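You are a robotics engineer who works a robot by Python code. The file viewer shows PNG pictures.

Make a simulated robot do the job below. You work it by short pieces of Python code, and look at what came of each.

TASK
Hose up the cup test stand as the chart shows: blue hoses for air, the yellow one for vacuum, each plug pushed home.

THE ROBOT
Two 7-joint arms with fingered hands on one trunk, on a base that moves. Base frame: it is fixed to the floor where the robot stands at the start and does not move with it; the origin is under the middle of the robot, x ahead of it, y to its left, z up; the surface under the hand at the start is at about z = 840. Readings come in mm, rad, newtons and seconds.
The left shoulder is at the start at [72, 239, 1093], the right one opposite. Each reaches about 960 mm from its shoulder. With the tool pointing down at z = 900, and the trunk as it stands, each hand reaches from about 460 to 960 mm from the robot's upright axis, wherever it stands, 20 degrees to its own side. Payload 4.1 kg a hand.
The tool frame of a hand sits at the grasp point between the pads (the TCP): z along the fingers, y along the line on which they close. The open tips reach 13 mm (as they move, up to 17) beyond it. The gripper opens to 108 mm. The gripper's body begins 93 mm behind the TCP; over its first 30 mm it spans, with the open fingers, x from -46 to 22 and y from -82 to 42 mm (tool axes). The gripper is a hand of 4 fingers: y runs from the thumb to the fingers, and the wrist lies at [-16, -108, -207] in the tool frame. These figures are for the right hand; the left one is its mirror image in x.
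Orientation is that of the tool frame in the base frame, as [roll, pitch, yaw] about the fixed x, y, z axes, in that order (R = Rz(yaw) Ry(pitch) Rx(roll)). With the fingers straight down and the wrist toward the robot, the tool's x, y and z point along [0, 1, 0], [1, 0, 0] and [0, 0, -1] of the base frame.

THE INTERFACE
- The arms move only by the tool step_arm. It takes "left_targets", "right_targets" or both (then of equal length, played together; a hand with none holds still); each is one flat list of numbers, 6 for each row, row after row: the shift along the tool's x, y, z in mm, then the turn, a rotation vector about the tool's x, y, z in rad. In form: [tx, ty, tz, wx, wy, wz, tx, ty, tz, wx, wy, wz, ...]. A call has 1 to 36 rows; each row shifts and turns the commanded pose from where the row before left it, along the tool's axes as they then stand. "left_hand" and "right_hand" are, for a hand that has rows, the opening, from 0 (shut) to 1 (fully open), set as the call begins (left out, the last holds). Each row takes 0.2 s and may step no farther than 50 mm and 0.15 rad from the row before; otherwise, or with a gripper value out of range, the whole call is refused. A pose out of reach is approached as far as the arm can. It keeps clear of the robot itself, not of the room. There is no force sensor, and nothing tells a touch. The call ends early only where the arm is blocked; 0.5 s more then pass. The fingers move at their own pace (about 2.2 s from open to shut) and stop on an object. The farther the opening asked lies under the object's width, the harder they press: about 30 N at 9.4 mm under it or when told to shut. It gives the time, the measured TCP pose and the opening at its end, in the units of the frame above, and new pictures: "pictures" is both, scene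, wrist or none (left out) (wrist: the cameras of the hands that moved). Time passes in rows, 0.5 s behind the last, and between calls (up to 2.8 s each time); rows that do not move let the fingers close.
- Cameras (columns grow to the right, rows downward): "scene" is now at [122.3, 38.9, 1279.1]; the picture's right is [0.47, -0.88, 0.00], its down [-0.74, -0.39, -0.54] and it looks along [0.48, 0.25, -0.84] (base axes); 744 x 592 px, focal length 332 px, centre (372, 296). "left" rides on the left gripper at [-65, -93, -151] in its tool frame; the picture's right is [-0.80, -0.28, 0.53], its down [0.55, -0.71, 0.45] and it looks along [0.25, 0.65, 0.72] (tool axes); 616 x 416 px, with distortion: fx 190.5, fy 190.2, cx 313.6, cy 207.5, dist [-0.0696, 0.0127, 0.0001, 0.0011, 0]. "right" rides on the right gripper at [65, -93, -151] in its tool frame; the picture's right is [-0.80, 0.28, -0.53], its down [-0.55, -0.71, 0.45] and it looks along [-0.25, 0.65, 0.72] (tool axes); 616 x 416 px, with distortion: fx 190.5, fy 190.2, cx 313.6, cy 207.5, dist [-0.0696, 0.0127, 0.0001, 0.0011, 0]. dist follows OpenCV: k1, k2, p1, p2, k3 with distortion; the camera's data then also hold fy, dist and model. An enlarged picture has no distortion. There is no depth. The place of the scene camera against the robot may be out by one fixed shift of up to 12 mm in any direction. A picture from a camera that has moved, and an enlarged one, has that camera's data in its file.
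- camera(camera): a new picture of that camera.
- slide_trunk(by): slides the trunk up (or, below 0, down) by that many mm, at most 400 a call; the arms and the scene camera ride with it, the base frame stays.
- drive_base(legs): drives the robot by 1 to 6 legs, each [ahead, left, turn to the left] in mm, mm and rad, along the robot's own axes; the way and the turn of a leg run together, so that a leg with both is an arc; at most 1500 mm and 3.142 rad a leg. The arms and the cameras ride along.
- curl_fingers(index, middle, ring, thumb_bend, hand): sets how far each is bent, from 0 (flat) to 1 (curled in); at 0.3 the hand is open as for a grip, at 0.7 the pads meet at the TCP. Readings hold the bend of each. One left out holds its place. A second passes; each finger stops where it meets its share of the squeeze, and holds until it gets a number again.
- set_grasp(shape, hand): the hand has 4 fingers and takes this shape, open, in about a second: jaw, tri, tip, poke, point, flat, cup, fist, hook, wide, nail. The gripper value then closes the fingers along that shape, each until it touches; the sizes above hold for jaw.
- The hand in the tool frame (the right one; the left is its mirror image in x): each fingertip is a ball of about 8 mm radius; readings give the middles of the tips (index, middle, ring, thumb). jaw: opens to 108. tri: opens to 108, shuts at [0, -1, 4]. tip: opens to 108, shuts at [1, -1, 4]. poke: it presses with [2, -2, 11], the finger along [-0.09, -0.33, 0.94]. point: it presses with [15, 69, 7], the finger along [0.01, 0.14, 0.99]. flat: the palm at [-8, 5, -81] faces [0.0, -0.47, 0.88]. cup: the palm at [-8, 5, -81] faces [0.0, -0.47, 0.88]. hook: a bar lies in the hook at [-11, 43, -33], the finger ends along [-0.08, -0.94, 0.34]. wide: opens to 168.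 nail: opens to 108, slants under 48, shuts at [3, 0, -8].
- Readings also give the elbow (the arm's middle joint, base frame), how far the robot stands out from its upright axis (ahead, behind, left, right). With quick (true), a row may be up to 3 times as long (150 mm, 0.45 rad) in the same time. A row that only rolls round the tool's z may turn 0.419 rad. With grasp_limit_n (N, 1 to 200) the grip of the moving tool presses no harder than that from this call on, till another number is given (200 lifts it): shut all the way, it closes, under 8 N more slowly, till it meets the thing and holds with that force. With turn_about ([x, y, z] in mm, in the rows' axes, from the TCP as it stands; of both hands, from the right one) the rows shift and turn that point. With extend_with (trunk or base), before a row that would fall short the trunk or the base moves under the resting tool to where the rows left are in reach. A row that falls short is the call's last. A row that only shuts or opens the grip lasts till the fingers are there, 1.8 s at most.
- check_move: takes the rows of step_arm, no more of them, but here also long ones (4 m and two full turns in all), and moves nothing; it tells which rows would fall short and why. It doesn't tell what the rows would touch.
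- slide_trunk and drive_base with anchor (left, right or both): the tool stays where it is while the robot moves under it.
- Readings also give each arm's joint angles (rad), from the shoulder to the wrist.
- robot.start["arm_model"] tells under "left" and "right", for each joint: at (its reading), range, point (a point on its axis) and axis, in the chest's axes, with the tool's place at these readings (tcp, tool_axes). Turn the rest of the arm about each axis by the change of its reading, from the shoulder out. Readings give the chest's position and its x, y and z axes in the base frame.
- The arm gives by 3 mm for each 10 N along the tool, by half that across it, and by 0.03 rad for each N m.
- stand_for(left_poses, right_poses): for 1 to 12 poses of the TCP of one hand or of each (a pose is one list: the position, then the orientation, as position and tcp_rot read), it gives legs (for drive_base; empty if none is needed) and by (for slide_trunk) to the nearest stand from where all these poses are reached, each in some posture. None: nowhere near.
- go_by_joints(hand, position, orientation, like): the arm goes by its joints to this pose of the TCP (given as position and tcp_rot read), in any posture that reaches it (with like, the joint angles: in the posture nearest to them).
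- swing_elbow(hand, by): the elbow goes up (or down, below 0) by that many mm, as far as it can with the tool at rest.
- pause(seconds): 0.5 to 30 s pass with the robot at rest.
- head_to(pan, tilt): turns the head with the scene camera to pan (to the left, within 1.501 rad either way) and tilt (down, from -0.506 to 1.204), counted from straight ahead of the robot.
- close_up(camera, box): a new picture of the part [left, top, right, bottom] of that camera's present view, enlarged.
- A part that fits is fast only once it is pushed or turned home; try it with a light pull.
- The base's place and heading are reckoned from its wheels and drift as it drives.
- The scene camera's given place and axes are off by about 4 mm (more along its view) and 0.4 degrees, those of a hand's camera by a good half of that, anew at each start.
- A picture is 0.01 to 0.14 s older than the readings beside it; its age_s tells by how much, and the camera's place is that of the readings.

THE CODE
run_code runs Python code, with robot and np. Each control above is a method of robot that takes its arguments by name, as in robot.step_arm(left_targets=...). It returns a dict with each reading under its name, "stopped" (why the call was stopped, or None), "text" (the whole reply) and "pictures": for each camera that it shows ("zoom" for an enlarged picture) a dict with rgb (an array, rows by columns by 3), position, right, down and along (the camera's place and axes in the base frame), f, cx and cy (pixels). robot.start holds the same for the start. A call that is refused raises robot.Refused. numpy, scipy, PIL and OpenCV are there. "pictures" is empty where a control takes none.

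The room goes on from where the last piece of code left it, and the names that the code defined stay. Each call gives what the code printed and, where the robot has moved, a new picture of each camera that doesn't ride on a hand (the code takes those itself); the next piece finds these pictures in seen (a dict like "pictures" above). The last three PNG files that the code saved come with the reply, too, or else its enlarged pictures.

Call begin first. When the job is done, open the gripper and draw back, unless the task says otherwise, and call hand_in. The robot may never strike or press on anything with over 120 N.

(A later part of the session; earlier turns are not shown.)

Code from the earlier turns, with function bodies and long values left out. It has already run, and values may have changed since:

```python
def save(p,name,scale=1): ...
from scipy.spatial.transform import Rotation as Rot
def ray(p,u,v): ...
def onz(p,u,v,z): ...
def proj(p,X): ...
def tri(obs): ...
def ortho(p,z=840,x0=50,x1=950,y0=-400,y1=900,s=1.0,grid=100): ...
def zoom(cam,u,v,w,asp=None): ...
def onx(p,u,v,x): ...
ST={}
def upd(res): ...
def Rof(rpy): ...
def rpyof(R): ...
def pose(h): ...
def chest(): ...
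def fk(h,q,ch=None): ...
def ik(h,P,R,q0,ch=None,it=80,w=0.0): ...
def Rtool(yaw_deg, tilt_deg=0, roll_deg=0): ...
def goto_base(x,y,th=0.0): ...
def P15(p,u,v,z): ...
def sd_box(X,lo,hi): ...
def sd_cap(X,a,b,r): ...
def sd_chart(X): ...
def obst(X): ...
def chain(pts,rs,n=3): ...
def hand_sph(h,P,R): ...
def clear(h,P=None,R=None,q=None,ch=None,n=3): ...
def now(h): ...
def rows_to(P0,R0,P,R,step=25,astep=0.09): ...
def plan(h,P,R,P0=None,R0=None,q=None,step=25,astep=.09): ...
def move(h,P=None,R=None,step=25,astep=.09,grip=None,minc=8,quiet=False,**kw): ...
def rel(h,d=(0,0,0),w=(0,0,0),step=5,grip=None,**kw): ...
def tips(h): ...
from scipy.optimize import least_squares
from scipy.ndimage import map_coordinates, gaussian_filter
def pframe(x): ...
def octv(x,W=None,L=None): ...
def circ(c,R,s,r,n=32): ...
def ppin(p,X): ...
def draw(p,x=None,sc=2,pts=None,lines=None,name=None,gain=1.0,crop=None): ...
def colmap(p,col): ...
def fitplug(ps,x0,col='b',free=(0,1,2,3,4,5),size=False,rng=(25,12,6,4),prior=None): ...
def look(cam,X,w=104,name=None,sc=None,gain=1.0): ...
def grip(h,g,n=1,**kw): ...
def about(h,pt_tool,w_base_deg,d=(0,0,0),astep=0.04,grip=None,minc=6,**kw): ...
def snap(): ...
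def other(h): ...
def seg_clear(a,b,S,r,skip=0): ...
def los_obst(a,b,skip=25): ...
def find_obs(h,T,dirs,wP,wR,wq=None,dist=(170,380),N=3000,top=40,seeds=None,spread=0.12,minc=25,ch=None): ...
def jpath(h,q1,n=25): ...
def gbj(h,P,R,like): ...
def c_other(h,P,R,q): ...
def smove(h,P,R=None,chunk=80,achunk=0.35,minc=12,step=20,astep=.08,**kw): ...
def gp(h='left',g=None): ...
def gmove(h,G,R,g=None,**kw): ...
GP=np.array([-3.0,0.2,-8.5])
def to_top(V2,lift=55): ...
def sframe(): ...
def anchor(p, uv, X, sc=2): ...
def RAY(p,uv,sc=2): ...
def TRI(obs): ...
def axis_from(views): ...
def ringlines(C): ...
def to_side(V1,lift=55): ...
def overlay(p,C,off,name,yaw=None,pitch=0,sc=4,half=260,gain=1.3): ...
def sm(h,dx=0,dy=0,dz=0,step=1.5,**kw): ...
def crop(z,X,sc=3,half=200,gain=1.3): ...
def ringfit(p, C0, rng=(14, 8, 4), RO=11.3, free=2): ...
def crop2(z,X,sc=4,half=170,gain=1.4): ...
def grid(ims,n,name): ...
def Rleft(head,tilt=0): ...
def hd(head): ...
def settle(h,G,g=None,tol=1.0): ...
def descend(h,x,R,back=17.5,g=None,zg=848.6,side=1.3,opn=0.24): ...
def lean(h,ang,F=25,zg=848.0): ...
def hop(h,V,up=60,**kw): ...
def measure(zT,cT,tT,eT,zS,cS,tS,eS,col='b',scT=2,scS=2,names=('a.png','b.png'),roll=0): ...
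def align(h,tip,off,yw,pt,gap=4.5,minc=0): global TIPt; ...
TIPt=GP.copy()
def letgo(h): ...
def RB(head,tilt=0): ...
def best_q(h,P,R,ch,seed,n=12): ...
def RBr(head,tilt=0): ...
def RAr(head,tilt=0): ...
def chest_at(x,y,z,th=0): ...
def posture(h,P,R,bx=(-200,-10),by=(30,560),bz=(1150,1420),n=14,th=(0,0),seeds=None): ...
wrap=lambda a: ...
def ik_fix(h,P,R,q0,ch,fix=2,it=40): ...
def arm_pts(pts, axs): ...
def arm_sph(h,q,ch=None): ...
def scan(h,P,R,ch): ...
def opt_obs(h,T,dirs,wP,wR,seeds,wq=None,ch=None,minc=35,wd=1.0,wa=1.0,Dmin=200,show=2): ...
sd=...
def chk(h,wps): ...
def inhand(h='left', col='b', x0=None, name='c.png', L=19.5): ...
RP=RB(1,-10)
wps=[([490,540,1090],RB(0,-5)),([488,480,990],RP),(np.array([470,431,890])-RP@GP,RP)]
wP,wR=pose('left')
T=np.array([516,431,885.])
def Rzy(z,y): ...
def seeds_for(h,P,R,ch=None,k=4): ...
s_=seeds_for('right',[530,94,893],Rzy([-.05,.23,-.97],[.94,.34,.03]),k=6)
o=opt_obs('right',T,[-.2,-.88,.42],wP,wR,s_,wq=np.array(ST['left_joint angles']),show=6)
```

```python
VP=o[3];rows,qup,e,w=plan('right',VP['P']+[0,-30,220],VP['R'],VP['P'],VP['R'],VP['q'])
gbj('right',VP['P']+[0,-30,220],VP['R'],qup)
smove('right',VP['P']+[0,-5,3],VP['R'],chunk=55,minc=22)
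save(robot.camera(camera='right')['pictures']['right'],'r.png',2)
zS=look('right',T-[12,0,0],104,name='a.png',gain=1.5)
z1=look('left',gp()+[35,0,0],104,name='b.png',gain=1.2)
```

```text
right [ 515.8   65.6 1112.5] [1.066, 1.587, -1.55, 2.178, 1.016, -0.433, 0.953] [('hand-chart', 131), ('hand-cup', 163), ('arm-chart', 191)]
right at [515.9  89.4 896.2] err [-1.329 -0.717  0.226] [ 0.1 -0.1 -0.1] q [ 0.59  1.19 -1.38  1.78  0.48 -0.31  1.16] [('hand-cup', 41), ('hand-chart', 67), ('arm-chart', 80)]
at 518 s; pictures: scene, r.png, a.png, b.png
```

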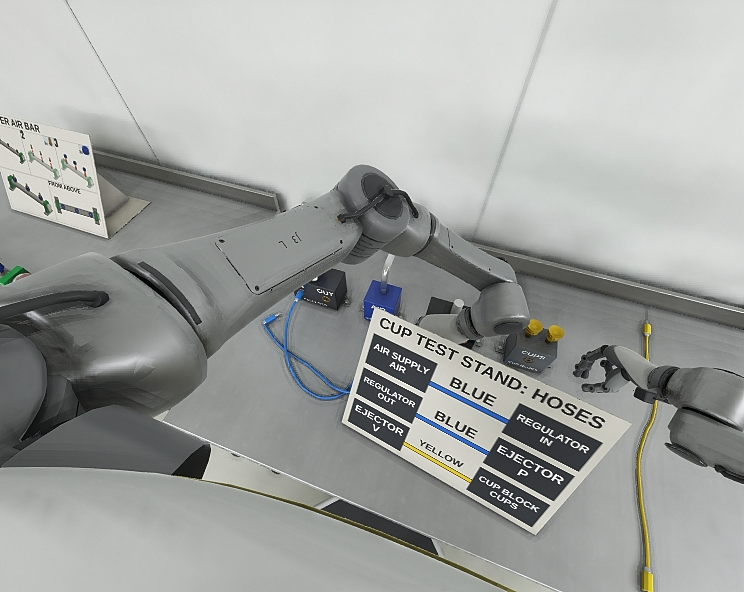

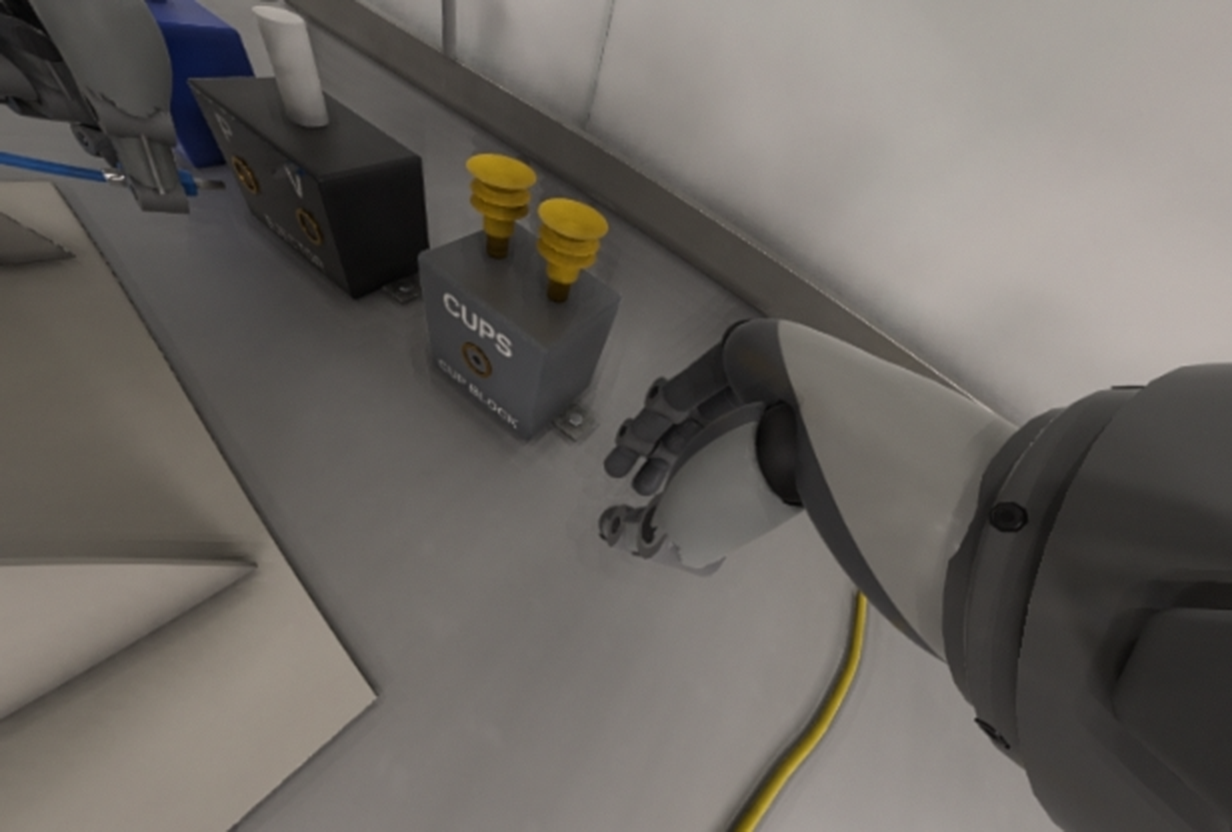

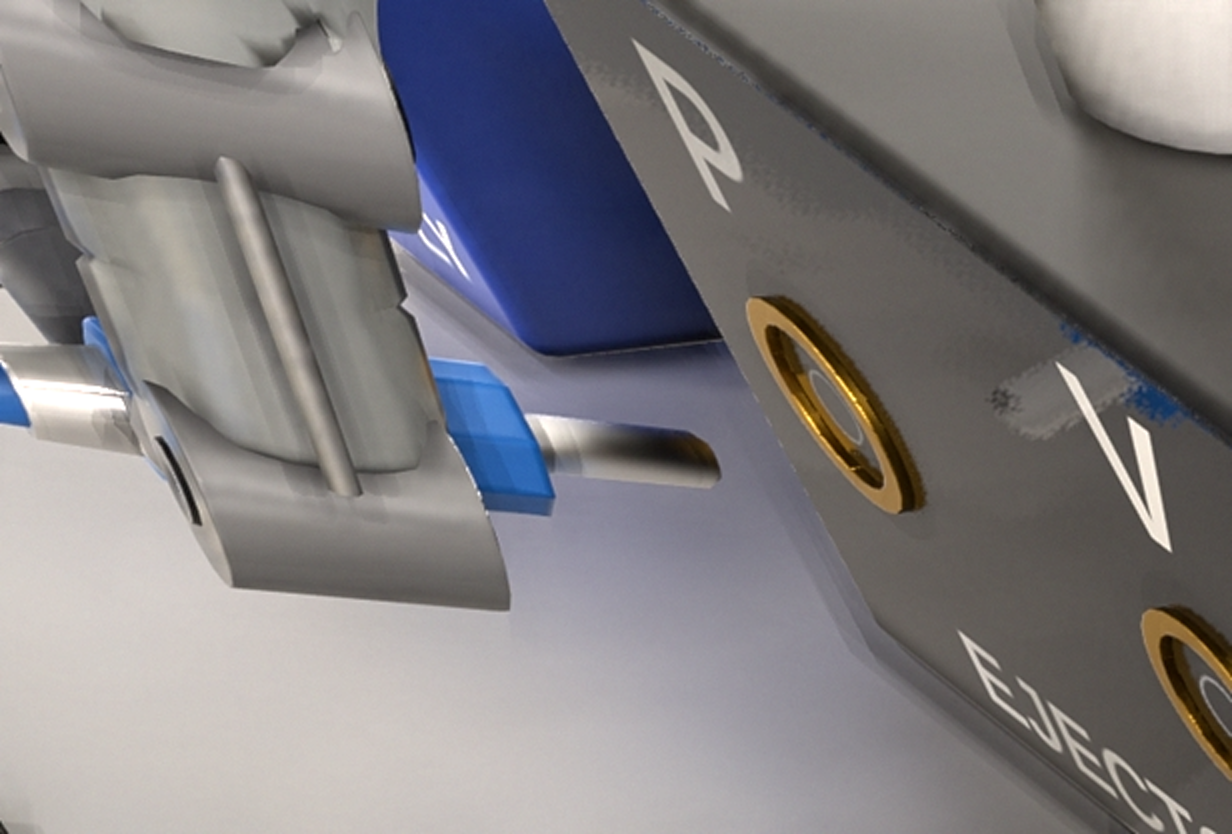

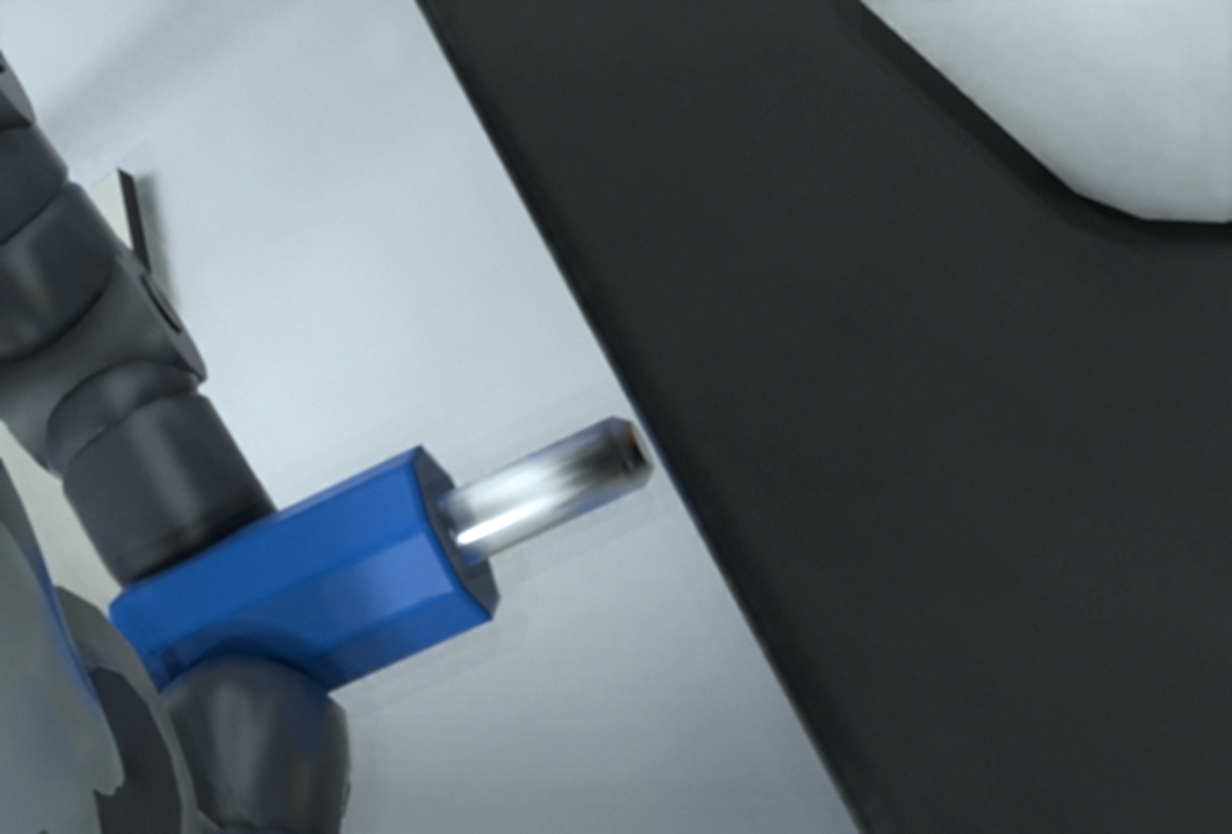

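```python
def zoomset(cam,Xs,w=150):
    p=robot.camera(camera=cam)['pictures'][cam];return [zoom(cam,*proj(p,X)[0],w) for X in Xs]
def sil_edges(cam,b,r=2.0):
    # b: front-left top corner x,y,z, yaw, W, D ; silhouette lines of the four rounded top edges
    R=Rot.from_euler('z',b[3],degrees=True).as_matrix();o=np.array(b[:3]);W,D=b[4],b[5];out=[]
    for a,c,n in(([r,-r,-r],[r,-W+r,-r],[-1,0,0]),([r,-r,-r],[D-r,-r,-r],[0,1,0]),([r,-W+r,-r],[D-r,-W+r,-r],[0,-1,0]),([D-r,-r,-r],[D-r,-W+r,-r],[1,0,0])):
        A=o+R@np.array(a);B=o+R@np.array(c);n=R@np.array(n,float);m=np.cross(B-A,cam-A);m/=np.linalg.norm(m);m*=np.sign(m@n)
        out.append((A+m*r,B+m*r))
    return out
def fitblock(zs,b0,free=(0,1,2,3),rng=(30,14,6,4),r=2.0,names=None,thr=12):
    b=np.array(b0,float);fr=list(free);Ms=[gaussian_filter(z['rgb'].astype(float).mean(-1),1.0) for z in zs];cam=zs[0]['position']
    for rg in rng:
        obs=[]
        for k,z in enumerate(zs):
            H,Wd=Ms[k].shape;E=sil_edges(cam,b,r);cen=ppin(z,np.mean([e[0]+e[1] for e in E],0)/2)[0]
            for i,(A,B) in enumerate(E):
                U=ppin(z,np.array([A,B]));d=U[1]-U[0];n=np.array([d[1],-d[0]])/np.linalg.norm(d)
                if n@(U[0]-cen)<0:n=-n
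                for t in np.linspace(.04,.96,60):
                    q=ppin(z,A+(B-A)*t)[0]
                    if not(rg<q[0]<Wd-rg and rg<q[1]<H-rg):continue
                    s=np.arange(-rg,rg+.1,.5);Q=q+s[:,None]*n;v=map_coordinates(Ms[k],[Q[:,1],Q[:,0]],order=1);g=v[4:]-v[:-4];m=np.argmax(g)
                    if g[m]>thr:obs.append((k,i,t,Q[m+2],n))
        def f(y):
            bb=b.copy();bb[fr]=y;E=sil_edges(cam,bb,r);return [(ppin(zs[k],E[i][0]+(E[i][1]-E[i][0])*t)[0]-q)@n for k,i,t,q,n in obs]
        o=least_squares(f,b[fr],loss='cauchy',f_scale=max(.7,rg/8));b[fr]=o.x
    print('block',b,'res',np.median(np.abs(o.fun)).round(2),[(sum(1 for t in obs if t[1]==i),round(float(np.median([v for v,t in zip(o.fun,obs) if t[1]==i] or [0])),2)) for i in range(4)])
    if names:
        E=sil_edges(cam,b,r);grid([draw(z,None,sc=1,lines=[np.array(e) for e in E],gain=1.5) for z in zs],2,names)
    return b
zsL=zoomset('left',[[522,450,927],[524,335,927],[588,450,927],[585,345,927]],160)
bE=fitblock(zsL,[521,458.5,928,1.1,128,70],names='a.png');print(z1['position'],zsL[0]['position'])
b2=fitblock(zsL,bE,free=(0,1,2,3,5),rng=(6,4))
```

```text
block [520.083 464.425 931.674   1.394 128.     70.   ] res 0.08 [(40, -0.07), (26, -0.18), (0, 0.0), (48, -0.01)]
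[ 557.   338.6 1023.4] [ 557.   338.6 1023.4]
block [-3.677e+07  1.288e+08 -9.472e+07 -5.482e-01  1.280e+02  5.531e+05] res 0.0 [(60, -0.0), (27, -0.03), (0, 0.0), (0, 0.0)]
at 518 s; pictures: a.png
```

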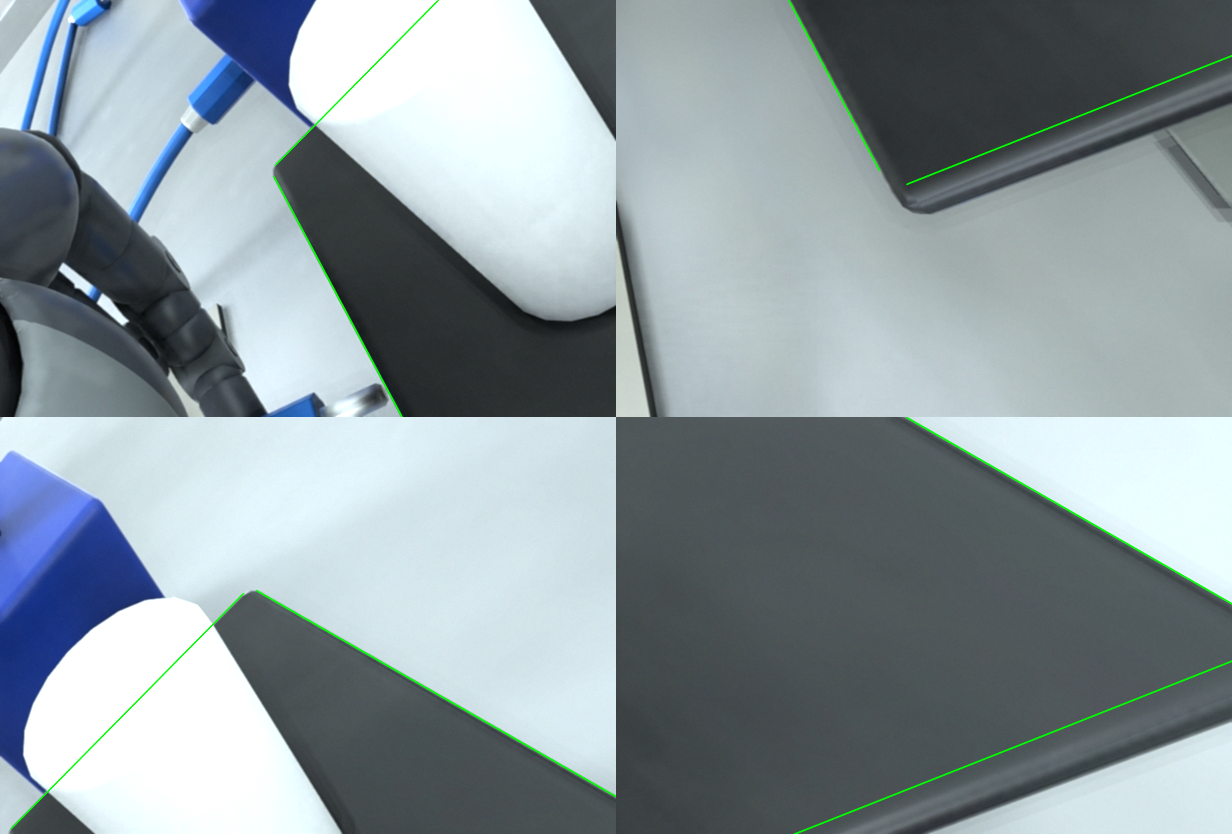

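```python
import inspect
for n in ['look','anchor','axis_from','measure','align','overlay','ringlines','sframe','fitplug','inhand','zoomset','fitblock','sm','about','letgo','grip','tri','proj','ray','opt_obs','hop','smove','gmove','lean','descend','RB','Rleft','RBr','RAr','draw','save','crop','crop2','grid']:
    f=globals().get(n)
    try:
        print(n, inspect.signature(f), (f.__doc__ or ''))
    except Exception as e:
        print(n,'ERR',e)
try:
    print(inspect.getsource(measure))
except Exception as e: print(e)
print(ST.keys())
print(pose('left'))
```

```text
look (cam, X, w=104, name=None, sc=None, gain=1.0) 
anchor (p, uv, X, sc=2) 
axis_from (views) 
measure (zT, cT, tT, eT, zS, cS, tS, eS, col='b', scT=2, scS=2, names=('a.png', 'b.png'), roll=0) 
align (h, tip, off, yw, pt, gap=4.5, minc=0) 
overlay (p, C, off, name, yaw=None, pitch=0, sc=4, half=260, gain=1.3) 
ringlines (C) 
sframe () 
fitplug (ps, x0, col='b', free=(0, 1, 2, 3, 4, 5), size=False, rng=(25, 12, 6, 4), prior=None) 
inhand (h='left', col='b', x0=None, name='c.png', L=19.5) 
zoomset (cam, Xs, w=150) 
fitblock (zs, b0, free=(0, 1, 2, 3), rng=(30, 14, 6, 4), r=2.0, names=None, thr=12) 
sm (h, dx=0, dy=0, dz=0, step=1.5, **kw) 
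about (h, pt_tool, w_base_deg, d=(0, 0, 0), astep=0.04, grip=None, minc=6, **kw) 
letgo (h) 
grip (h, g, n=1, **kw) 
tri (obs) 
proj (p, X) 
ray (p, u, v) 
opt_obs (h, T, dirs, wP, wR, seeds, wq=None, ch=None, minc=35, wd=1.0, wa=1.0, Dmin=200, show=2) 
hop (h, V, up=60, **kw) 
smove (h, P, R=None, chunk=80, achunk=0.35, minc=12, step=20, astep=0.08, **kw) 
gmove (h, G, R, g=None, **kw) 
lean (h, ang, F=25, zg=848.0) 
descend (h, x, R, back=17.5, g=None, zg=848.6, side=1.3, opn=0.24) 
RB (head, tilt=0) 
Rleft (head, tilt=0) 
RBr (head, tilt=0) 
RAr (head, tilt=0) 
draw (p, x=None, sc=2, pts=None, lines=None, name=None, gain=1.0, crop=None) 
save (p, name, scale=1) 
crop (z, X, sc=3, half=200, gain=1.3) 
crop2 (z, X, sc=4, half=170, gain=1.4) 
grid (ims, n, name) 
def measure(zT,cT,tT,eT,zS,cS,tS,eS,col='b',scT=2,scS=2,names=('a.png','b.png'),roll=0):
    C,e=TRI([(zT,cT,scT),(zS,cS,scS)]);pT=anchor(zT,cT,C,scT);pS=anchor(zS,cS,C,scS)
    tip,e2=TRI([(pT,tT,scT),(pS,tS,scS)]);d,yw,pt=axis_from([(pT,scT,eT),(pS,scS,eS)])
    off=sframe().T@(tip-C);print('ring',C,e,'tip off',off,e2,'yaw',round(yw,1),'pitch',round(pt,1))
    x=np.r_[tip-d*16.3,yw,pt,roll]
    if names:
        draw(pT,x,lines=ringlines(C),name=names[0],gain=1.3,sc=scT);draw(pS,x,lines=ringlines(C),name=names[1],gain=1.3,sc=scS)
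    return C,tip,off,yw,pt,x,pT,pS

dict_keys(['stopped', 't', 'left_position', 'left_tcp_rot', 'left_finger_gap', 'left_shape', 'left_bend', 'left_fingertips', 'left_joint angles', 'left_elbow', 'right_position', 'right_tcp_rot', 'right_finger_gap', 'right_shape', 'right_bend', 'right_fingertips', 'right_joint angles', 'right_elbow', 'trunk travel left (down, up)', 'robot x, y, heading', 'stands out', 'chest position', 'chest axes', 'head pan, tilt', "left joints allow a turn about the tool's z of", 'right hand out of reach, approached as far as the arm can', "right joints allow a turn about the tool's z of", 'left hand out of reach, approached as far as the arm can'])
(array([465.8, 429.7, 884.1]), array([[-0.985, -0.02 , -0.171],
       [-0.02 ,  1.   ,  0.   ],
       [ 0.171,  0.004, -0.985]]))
at 518 s; pictures: none, as the robot has not moved
```

```python
Pc=np.array([519,430,884.])
zS=look('right',Pc+[-8,0,0],104,'a.png')
z1=look('left',Pc+[-8,0,0],104,'b.png')
save(snap(),'c.png',1.5)
print(TIPt)
```

```text
[-3.   0.2 -8.5]
at 518 s; pictures: a.png, b.png, c.png
```

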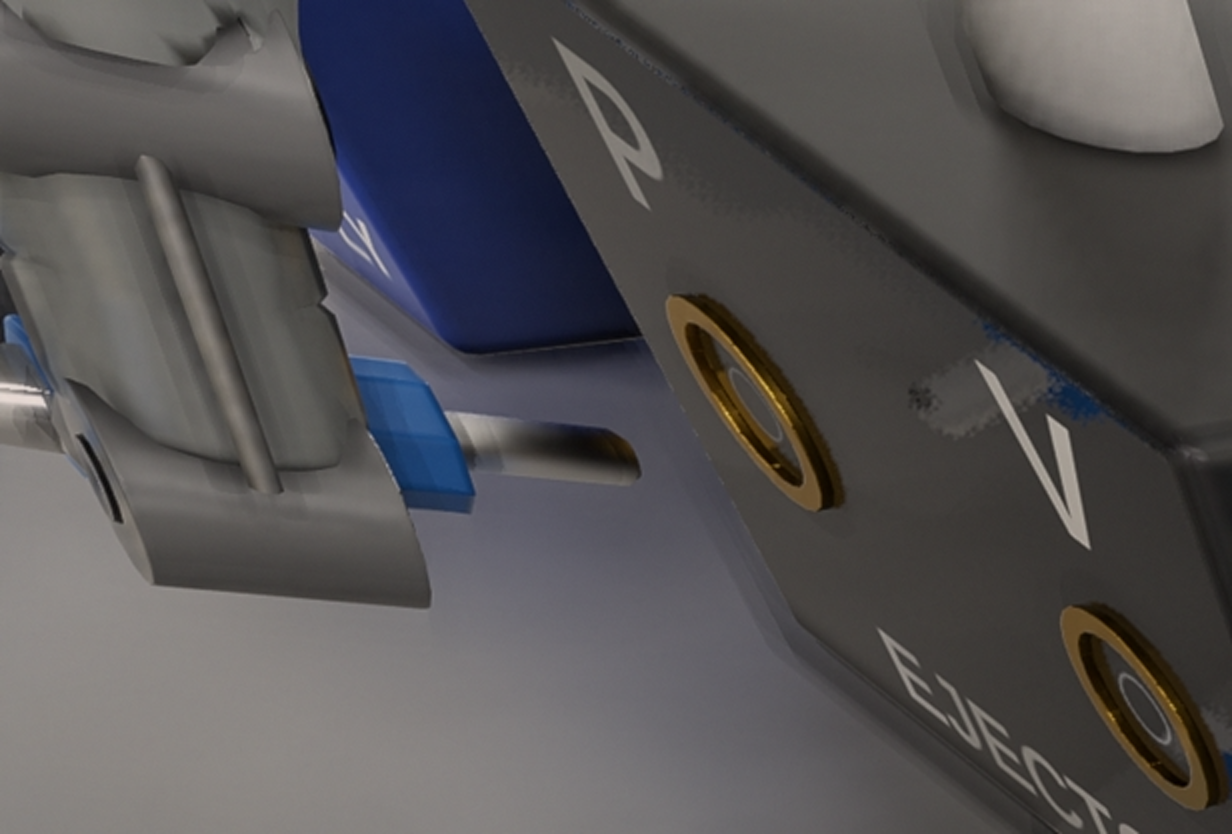

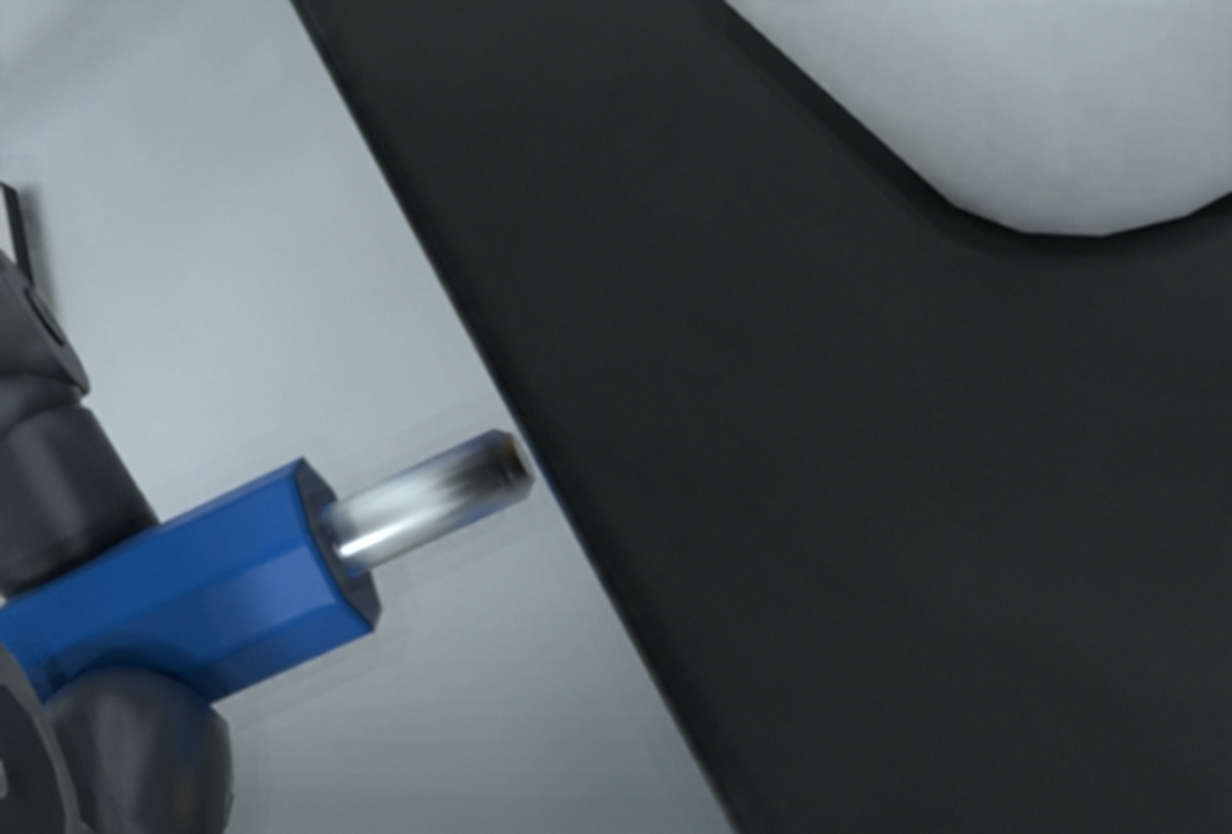

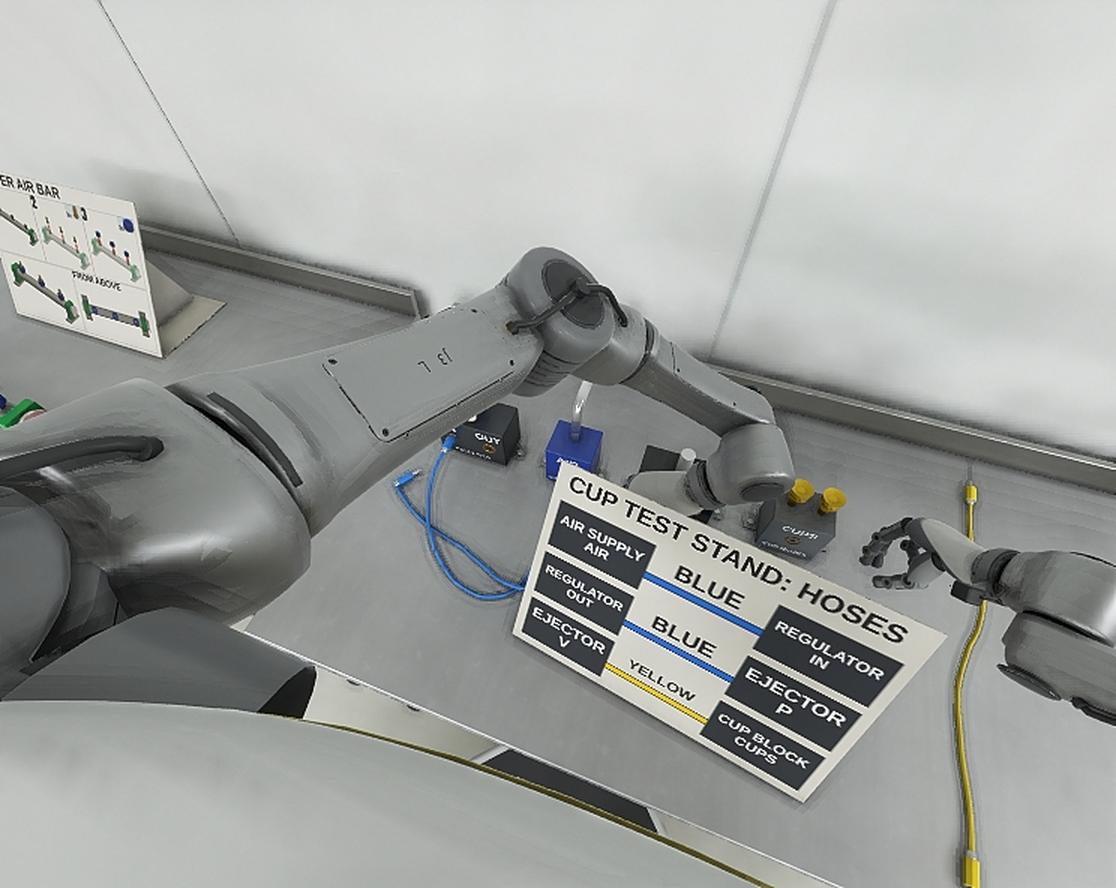

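```python
print(zS['position'],z1['position'],bE)
pl=robot.camera(camera='left')['pictures']['left']
E=sil_edges(pl['position'],bE,2.0)
draw(pl,None,sc=2,lines=[np.array([e[0]+(e[1]-e[0])*t for t in np.linspace(0,1,20)]) for e in E],gain=1.6,name='a.png')
pr=robot.camera(camera='right')['pictures']['right']
draw(pr,None,sc=2,gain=1.3,name='b.png')
```

```text
[ 428.5   86.7 1063.8] [ 557.   338.6 1023.4] [520.083 464.425 931.674   1.394 128.     70.   ]
at 518 s; pictures: a.png, b.png
```

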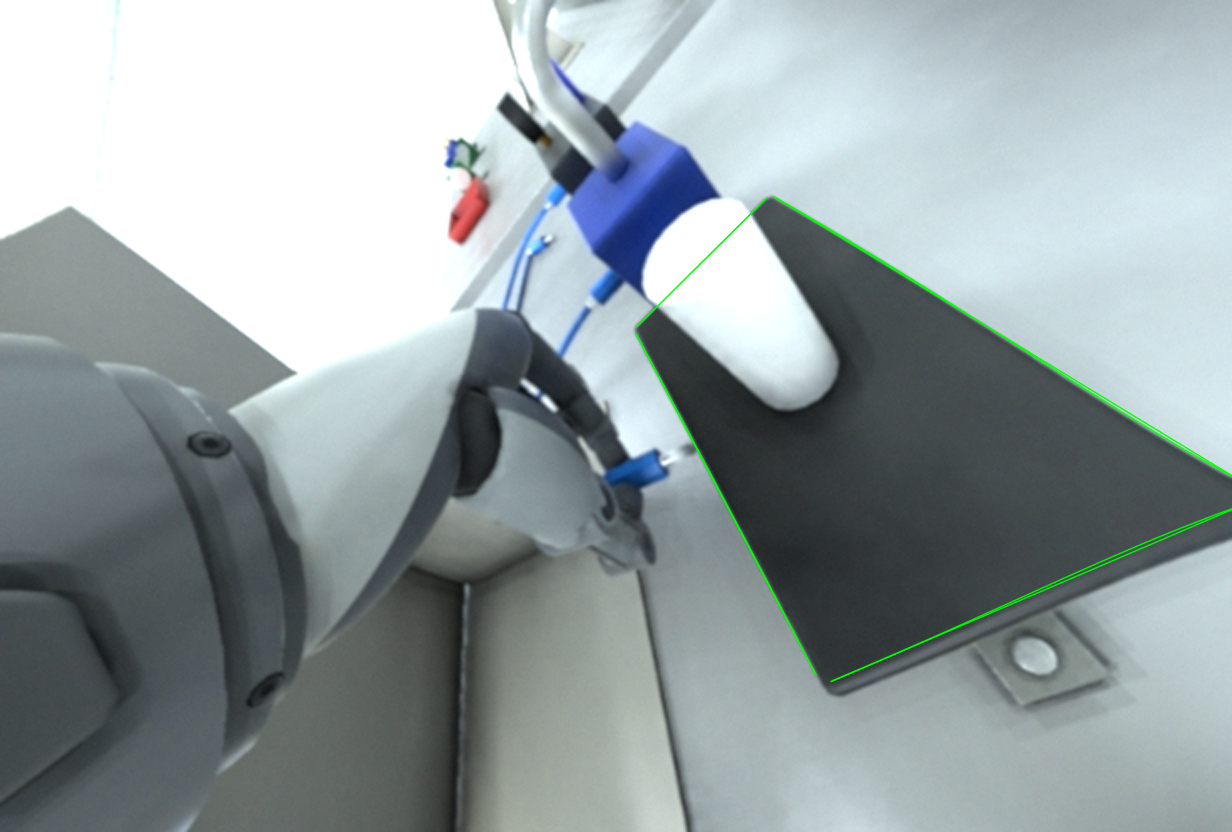

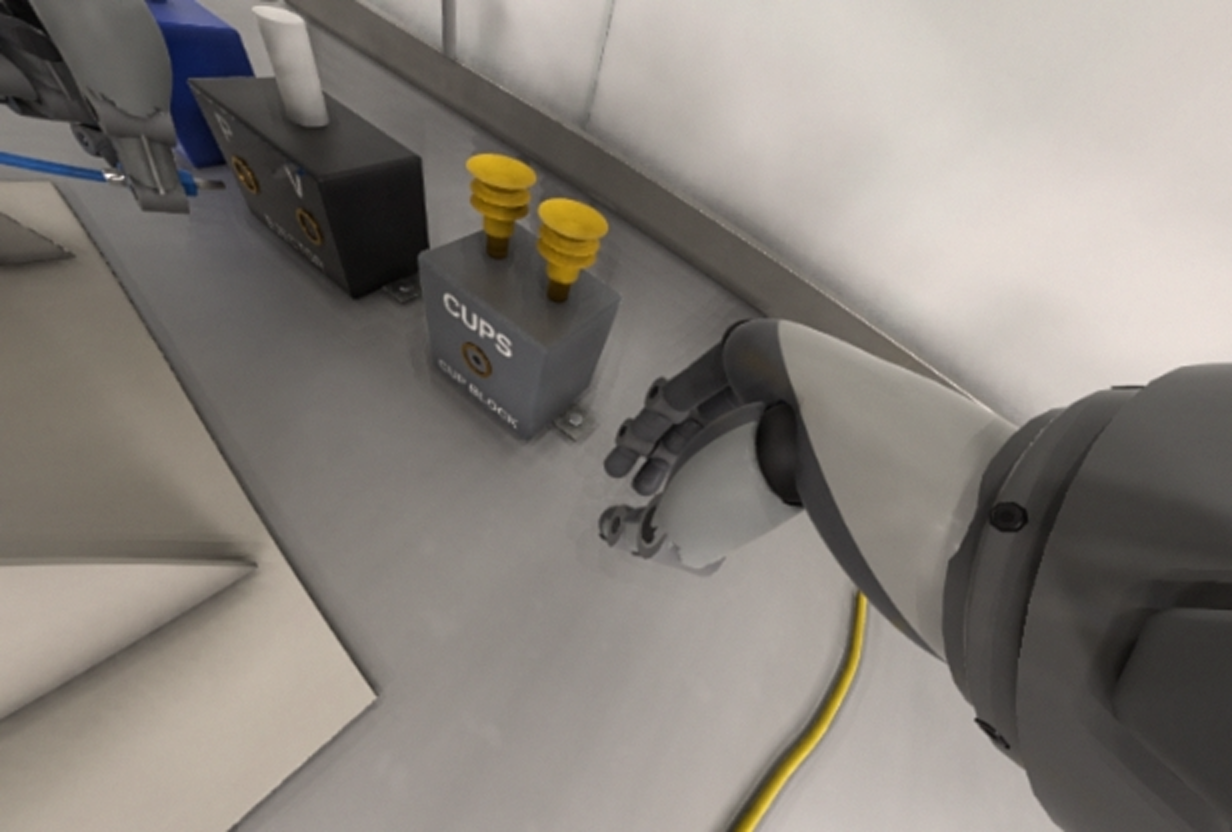

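```python
zE=look('right',[535,385,890],150,'a.png',gain=2.0)
zE2=look('right',[521,345,885],104,'b.png',gain=2.0)
```

```text
at 518 s; pictures: a.png, b.png
```

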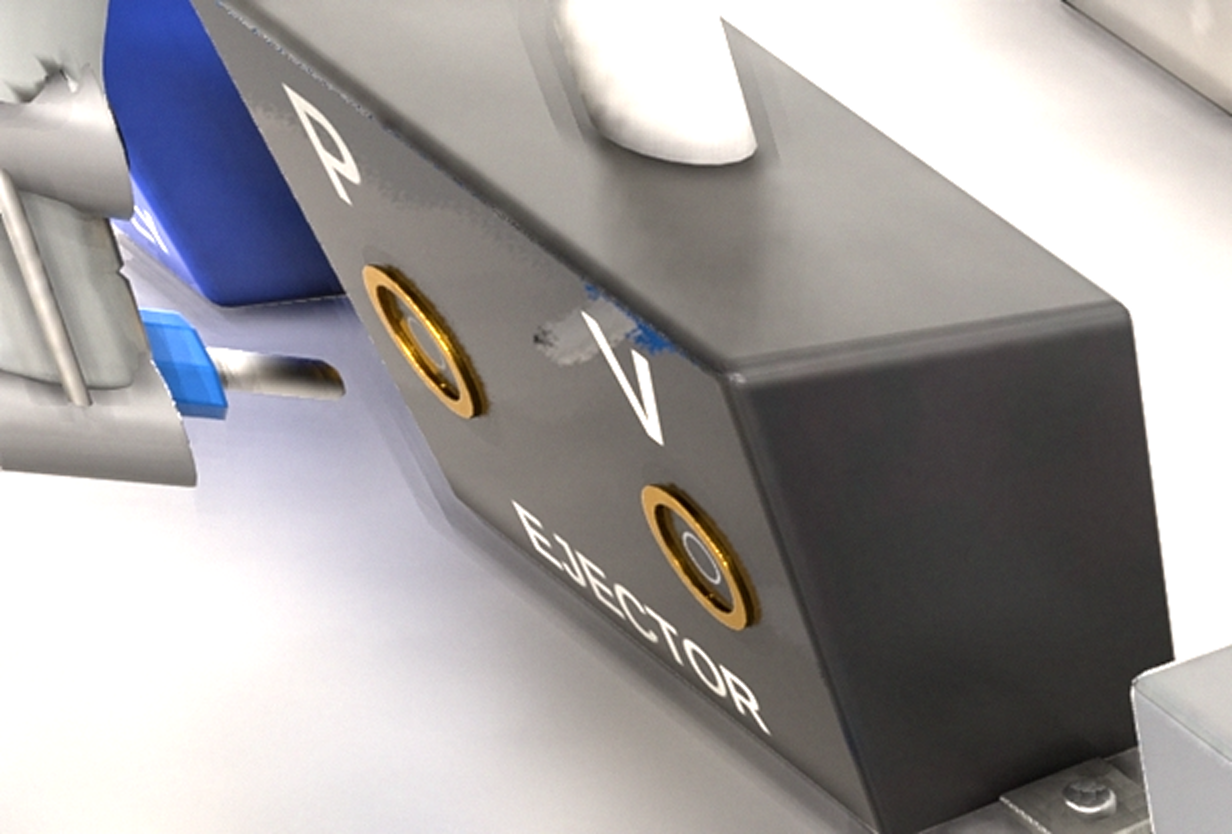

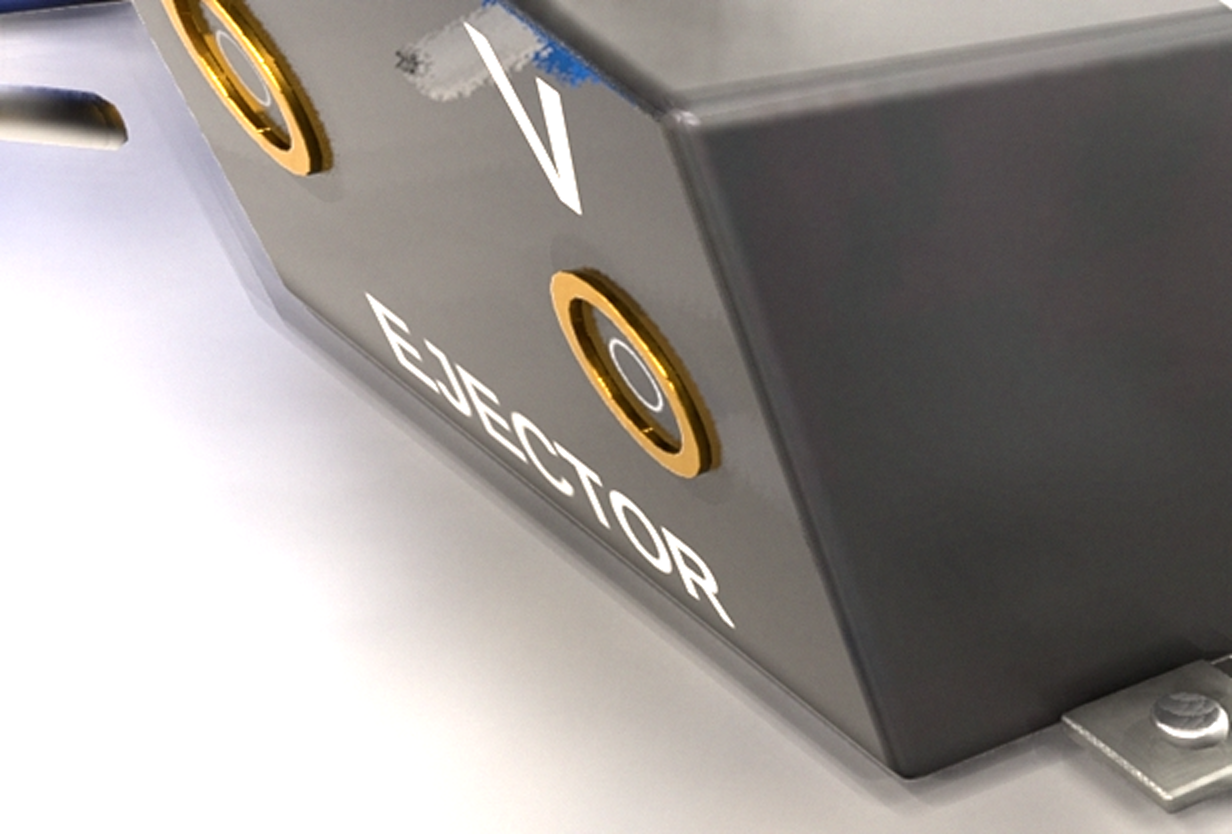

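```python
wP,wR=pose('left');wq=np.array(ST['left_joint angles'])
qr=np.array(ST['right_joint angles'])
rng_=np.random.default_rng(0)
seeds=[qr]+[qr+rng_.normal(0,.5,7) for _ in range(5)]
import time
for d in ([-.25,-.55,.8],[-.2,-.2,.95],[-.25,-.95,.12],[-.3,.2,.9]):
    t0=time.time();print('dir',d)
    o=opt_obs('right',[513,430,884],d,wP,wR,seeds,wq=wq,minc=30,wd=.5,wa=1.5,show=2);print(time.time()-t0)
```

```text
dir [-0.25, -0.55, 0.8]
3.69 [ 609.  186. 1064.] z [ 0.11  0.38 -0.92] y [0.91 0.34 0.25] q [ 0.76  1.17 -1.24  1.9   0.47 -0.35  1.22] d [-0.07 -0.66  0.75] 422 {'cl': 80, 'c2': 111, 'own': 39, 'lw': 5, 'lo': 10, 'px': array([-47.,  15.])}
3.71 [ 606.  194. 1065.] z [ 0.16  0.62 -0.77] y [0.98 0.   0.2 ] q [ 0.55  1.11 -1.06  1.87  0.16 -0.32  1.78] d [-0.07 -0.66  0.75] 423 {'cl': 67, 'c2': 89, 'own': 39, 'lw': 5, 'lo': 10, 'px': array([-43.,  36.])}
2.8440964221954346
dir [-0.2, -0.2, 0.95]
18.21 [ 314.  510. 1181.] z [0.   0.9  0.44] y [ 0.89  0.2  -0.42] q [ 0.27  0.59 -1.05  2.36  2.64  0.42  0.04] d [-0.6  -0.24  0.76] 420 {'cl': 33, 'c2': 78, 'own': 18, 'lw': 4, 'lo': 2, 'px': array([ 47., -37.])}
19.82 [ 588.  233. 1019.] z [ 0.03  0.65 -0.76] y [1.   0.04 0.07] q [ 0.63  1.05 -1.21  1.82  0.24 -0.3   1.82] d [-0.07 -0.66  0.75] 381 {'cl': 31, 'c2': 64, 'own': 39, 'lw': 5, 'lo': 10, 'px': array([-35.,  29.])}
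2.5703928470611572
dir [-0.25, -0.95, 0.12]
0.23 [564.  50. 895.] z [ 0.86 -0.21 -0.47] y [ 0.08  0.96 -0.28] q [ 0.8   1.17 -1.61  1.79  2.48  0.42 -2.6 ] d [-0.25 -0.96  0.12] 469 {'cl': 29, 'c2': 190, 'own': 27, 'lw': 16, 'lo': 21, 'px': array([ 29., -36.])}
0.87 [476.  -1. 940.] z [0.33 0.92 0.22] y [ 0.9  -0.24 -0.37] q [ 0.77  1.01 -2.27  1.34  1.54  1.45  1.89] d [-0.26 -0.95  0.19] 599 {'cl': 29, 'c2': 286, 'own': 21, 'lw': 14, 'lo': 21, 'px': array([-10.,  36.])}
4.466402530670166
dir [-0.3, 0.2, 0.9]
30.95 [ 196.  416. 1035.] z [-0.88  0.31 -0.36] y [ 0.48  0.58 -0.66] q [ 1.65  0.48 -2.22  2.28  2.61  0.11  0.46] d [-0.59 -0.17  0.79] 391 {'cl': 17, 'c2': 69, 'own': 20, 'lw': 0, 'lo': 1, 'px': array([ 50., -42.])}
35.79 [ 182.  567. 1128.] z [0.02 0.98 0.21] y [ 0.97  0.04 -0.24] q [-0.2   0.38 -1.11  2.32  2.62  0.35 -0.75] d [-0.81 -0.06  0.58] 504 {'cl': 131, 'c2': 157, 'own': 21, 'lw': 1, 'lo': 2, 'px': array([ 42., -36.])}
2.8221993446350098
at 518 s; pictures: none, as the robot has not moved
```

```python
res=[]
b=np.array([519.5,467,928.5,1.1,137,72.])
b=fitblock(zsL,b,free=(0,1,3,4,5),rng=(20,10,6,4),names='a.png',thr=6)
print(b)
# ring centres from the right camera on the face plane
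def ring_fit(z,C0,rad=11.0):
    M=z['rgb'].astype(float);M=gaussian_filter(M[...,0]-M[...,2],1.0)
    return M
def onface(p,uv,sc,x0=519.,y0=430.):
    o,d=ray(p,(uv[0]+.5)/sc-.5,(uv[1]+.5)/sc-.5);n=sframe()[:,0];t=((np.array([x0,y0,0])-o)@n)/(d@n);return o+t*d
for x0 in (518,519,520):
    a=onface(zE,(418,341),2,x0);c=onface(zE,(694,557),2,x0);print(x0,a,c,np.linalg.norm(a-c))
```

```text
block [518.851 468.864 928.5     1.271 116.703  72.418] res 0.24 [(42, -0.04), (26, -0.24), (0, 0.0), (51, -0.03)]
[518.851 468.864 928.5     1.271 116.703  72.418]
518 [518.43  407.631 894.998] [519.764 338.123 896.351] 69.53421363572967
519 [519.365 410.971 893.241] [520.714 340.739 894.609] 70.25783717439819
520 [520.301 414.311 891.484] [521.664 343.356 892.866] 70.9814607130667
at 518 s; pictures: a.png
```

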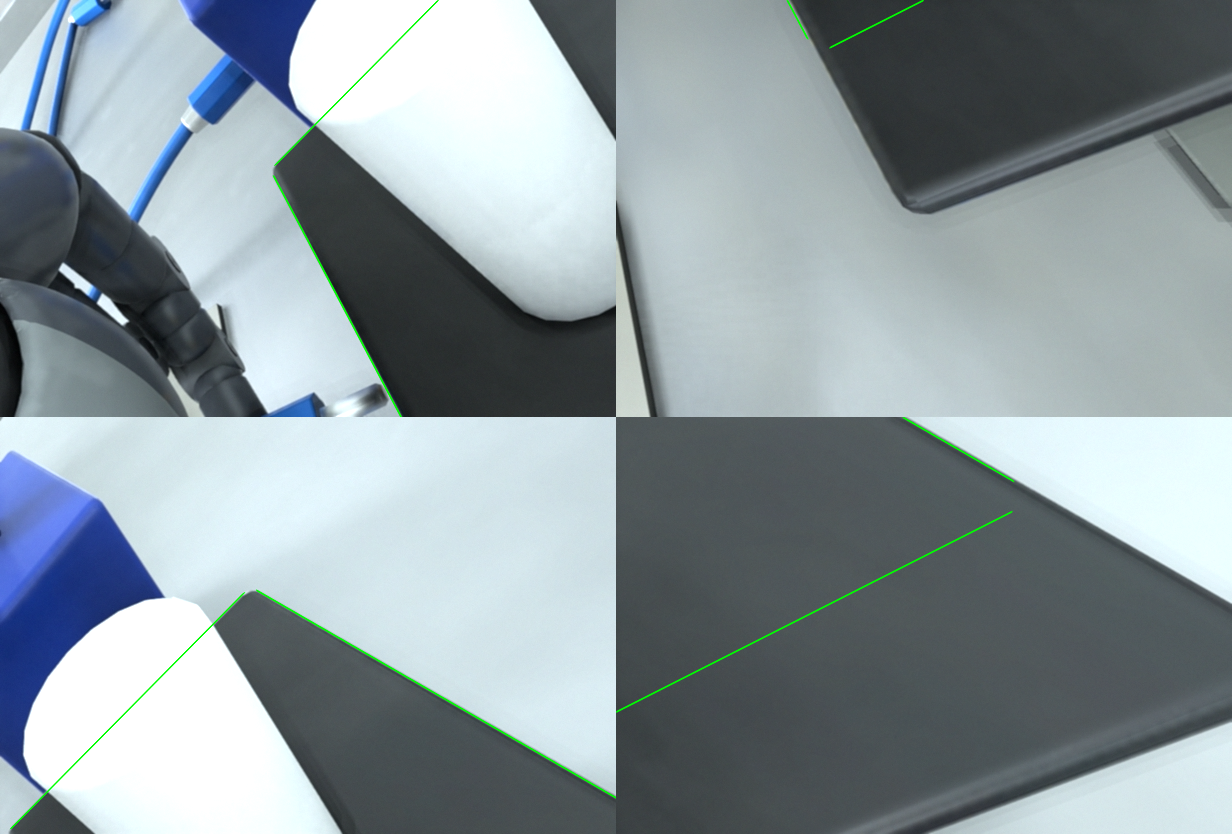

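```python
o=opt_obs('right',[513,430,884],[-.2,-.6,.78],wP,wR,[qr,np.array([0.76,1.17,-1.24,1.9,0.47,-0.35,1.22])],wq=wq,minc=30,wd=.5,wa=1.5,show=2)
VP2=o[0]
P,R=pose('right')
smove('right',[P[0],P[1],1075],R,minc=15)
smove('right',[VP2['P'][0],VP2['P'][1],max(1075,VP2['P'][2])],VP2['R'],minc=20)
smove('right',VP2['P'],VP2['R'],minc=20)
print(pose('left')[0])
zT=look('right',Pc+[-6,0,0],104,'a.png',gain=1.4)
```

```text
1.78 [ 605.  226. 1015.] z [ 0.04  0.39 -0.92] y [0.92 0.35 0.19] q [ 0.75  1.05 -1.27  1.82  0.48 -0.36  1.22] d [-0.07 -0.66  0.75] 367 {'cl': 33, 'c2': 71, 'own': 39, 'lw': 6, 'lo': 10, 'px': array([-44.,  13.])}
1.85 [ 612.  185. 1063.] z [ 0.11  0.37 -0.92] y [0.91 0.34 0.24] q [ 0.76  1.17 -1.24  1.89  0.47 -0.35  1.22] d [-0.07 -0.66  0.75] 421 {'cl': 78, 'c2': 112, 'own': 39, 'lw': 6, 'lo': 10, 'px': array([-48.,  15.])}
right at [ 515.1   88.  1072.9] err [-0.8 -1.4 -2.1] [ 0.1 -0.  -0.1] q [ 0.92  1.49 -1.49  2.14  0.78 -0.44  1.12] [('hand-cup', 117), ('hand-chart', 118), ('arm-chart', 147)]
right at [ 605.5  224.8 1077.5] err [ 0.247 -1.007  2.5  ] [-0.3  0.1 -0.4] q [ 0.85  1.15 -1.28  1.96  0.56 -0.43  1.24] [('hand-cup', 96), ('arm-chart', 108), ('hand-chart', 153)]
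right at [ 605.8  223.3 1013.4] err [ 0.547 -2.507 -1.882] [ 0.5 -0.   0.1] q [ 0.75  1.06 -1.28  1.83  0.46 -0.34  1.24] [('hand-cup', 31), ('arm-chart', 72), ('hand-chart', 117)]
[465.9 429.5 883.5]
at 527 s; pictures: scene, a.png
```

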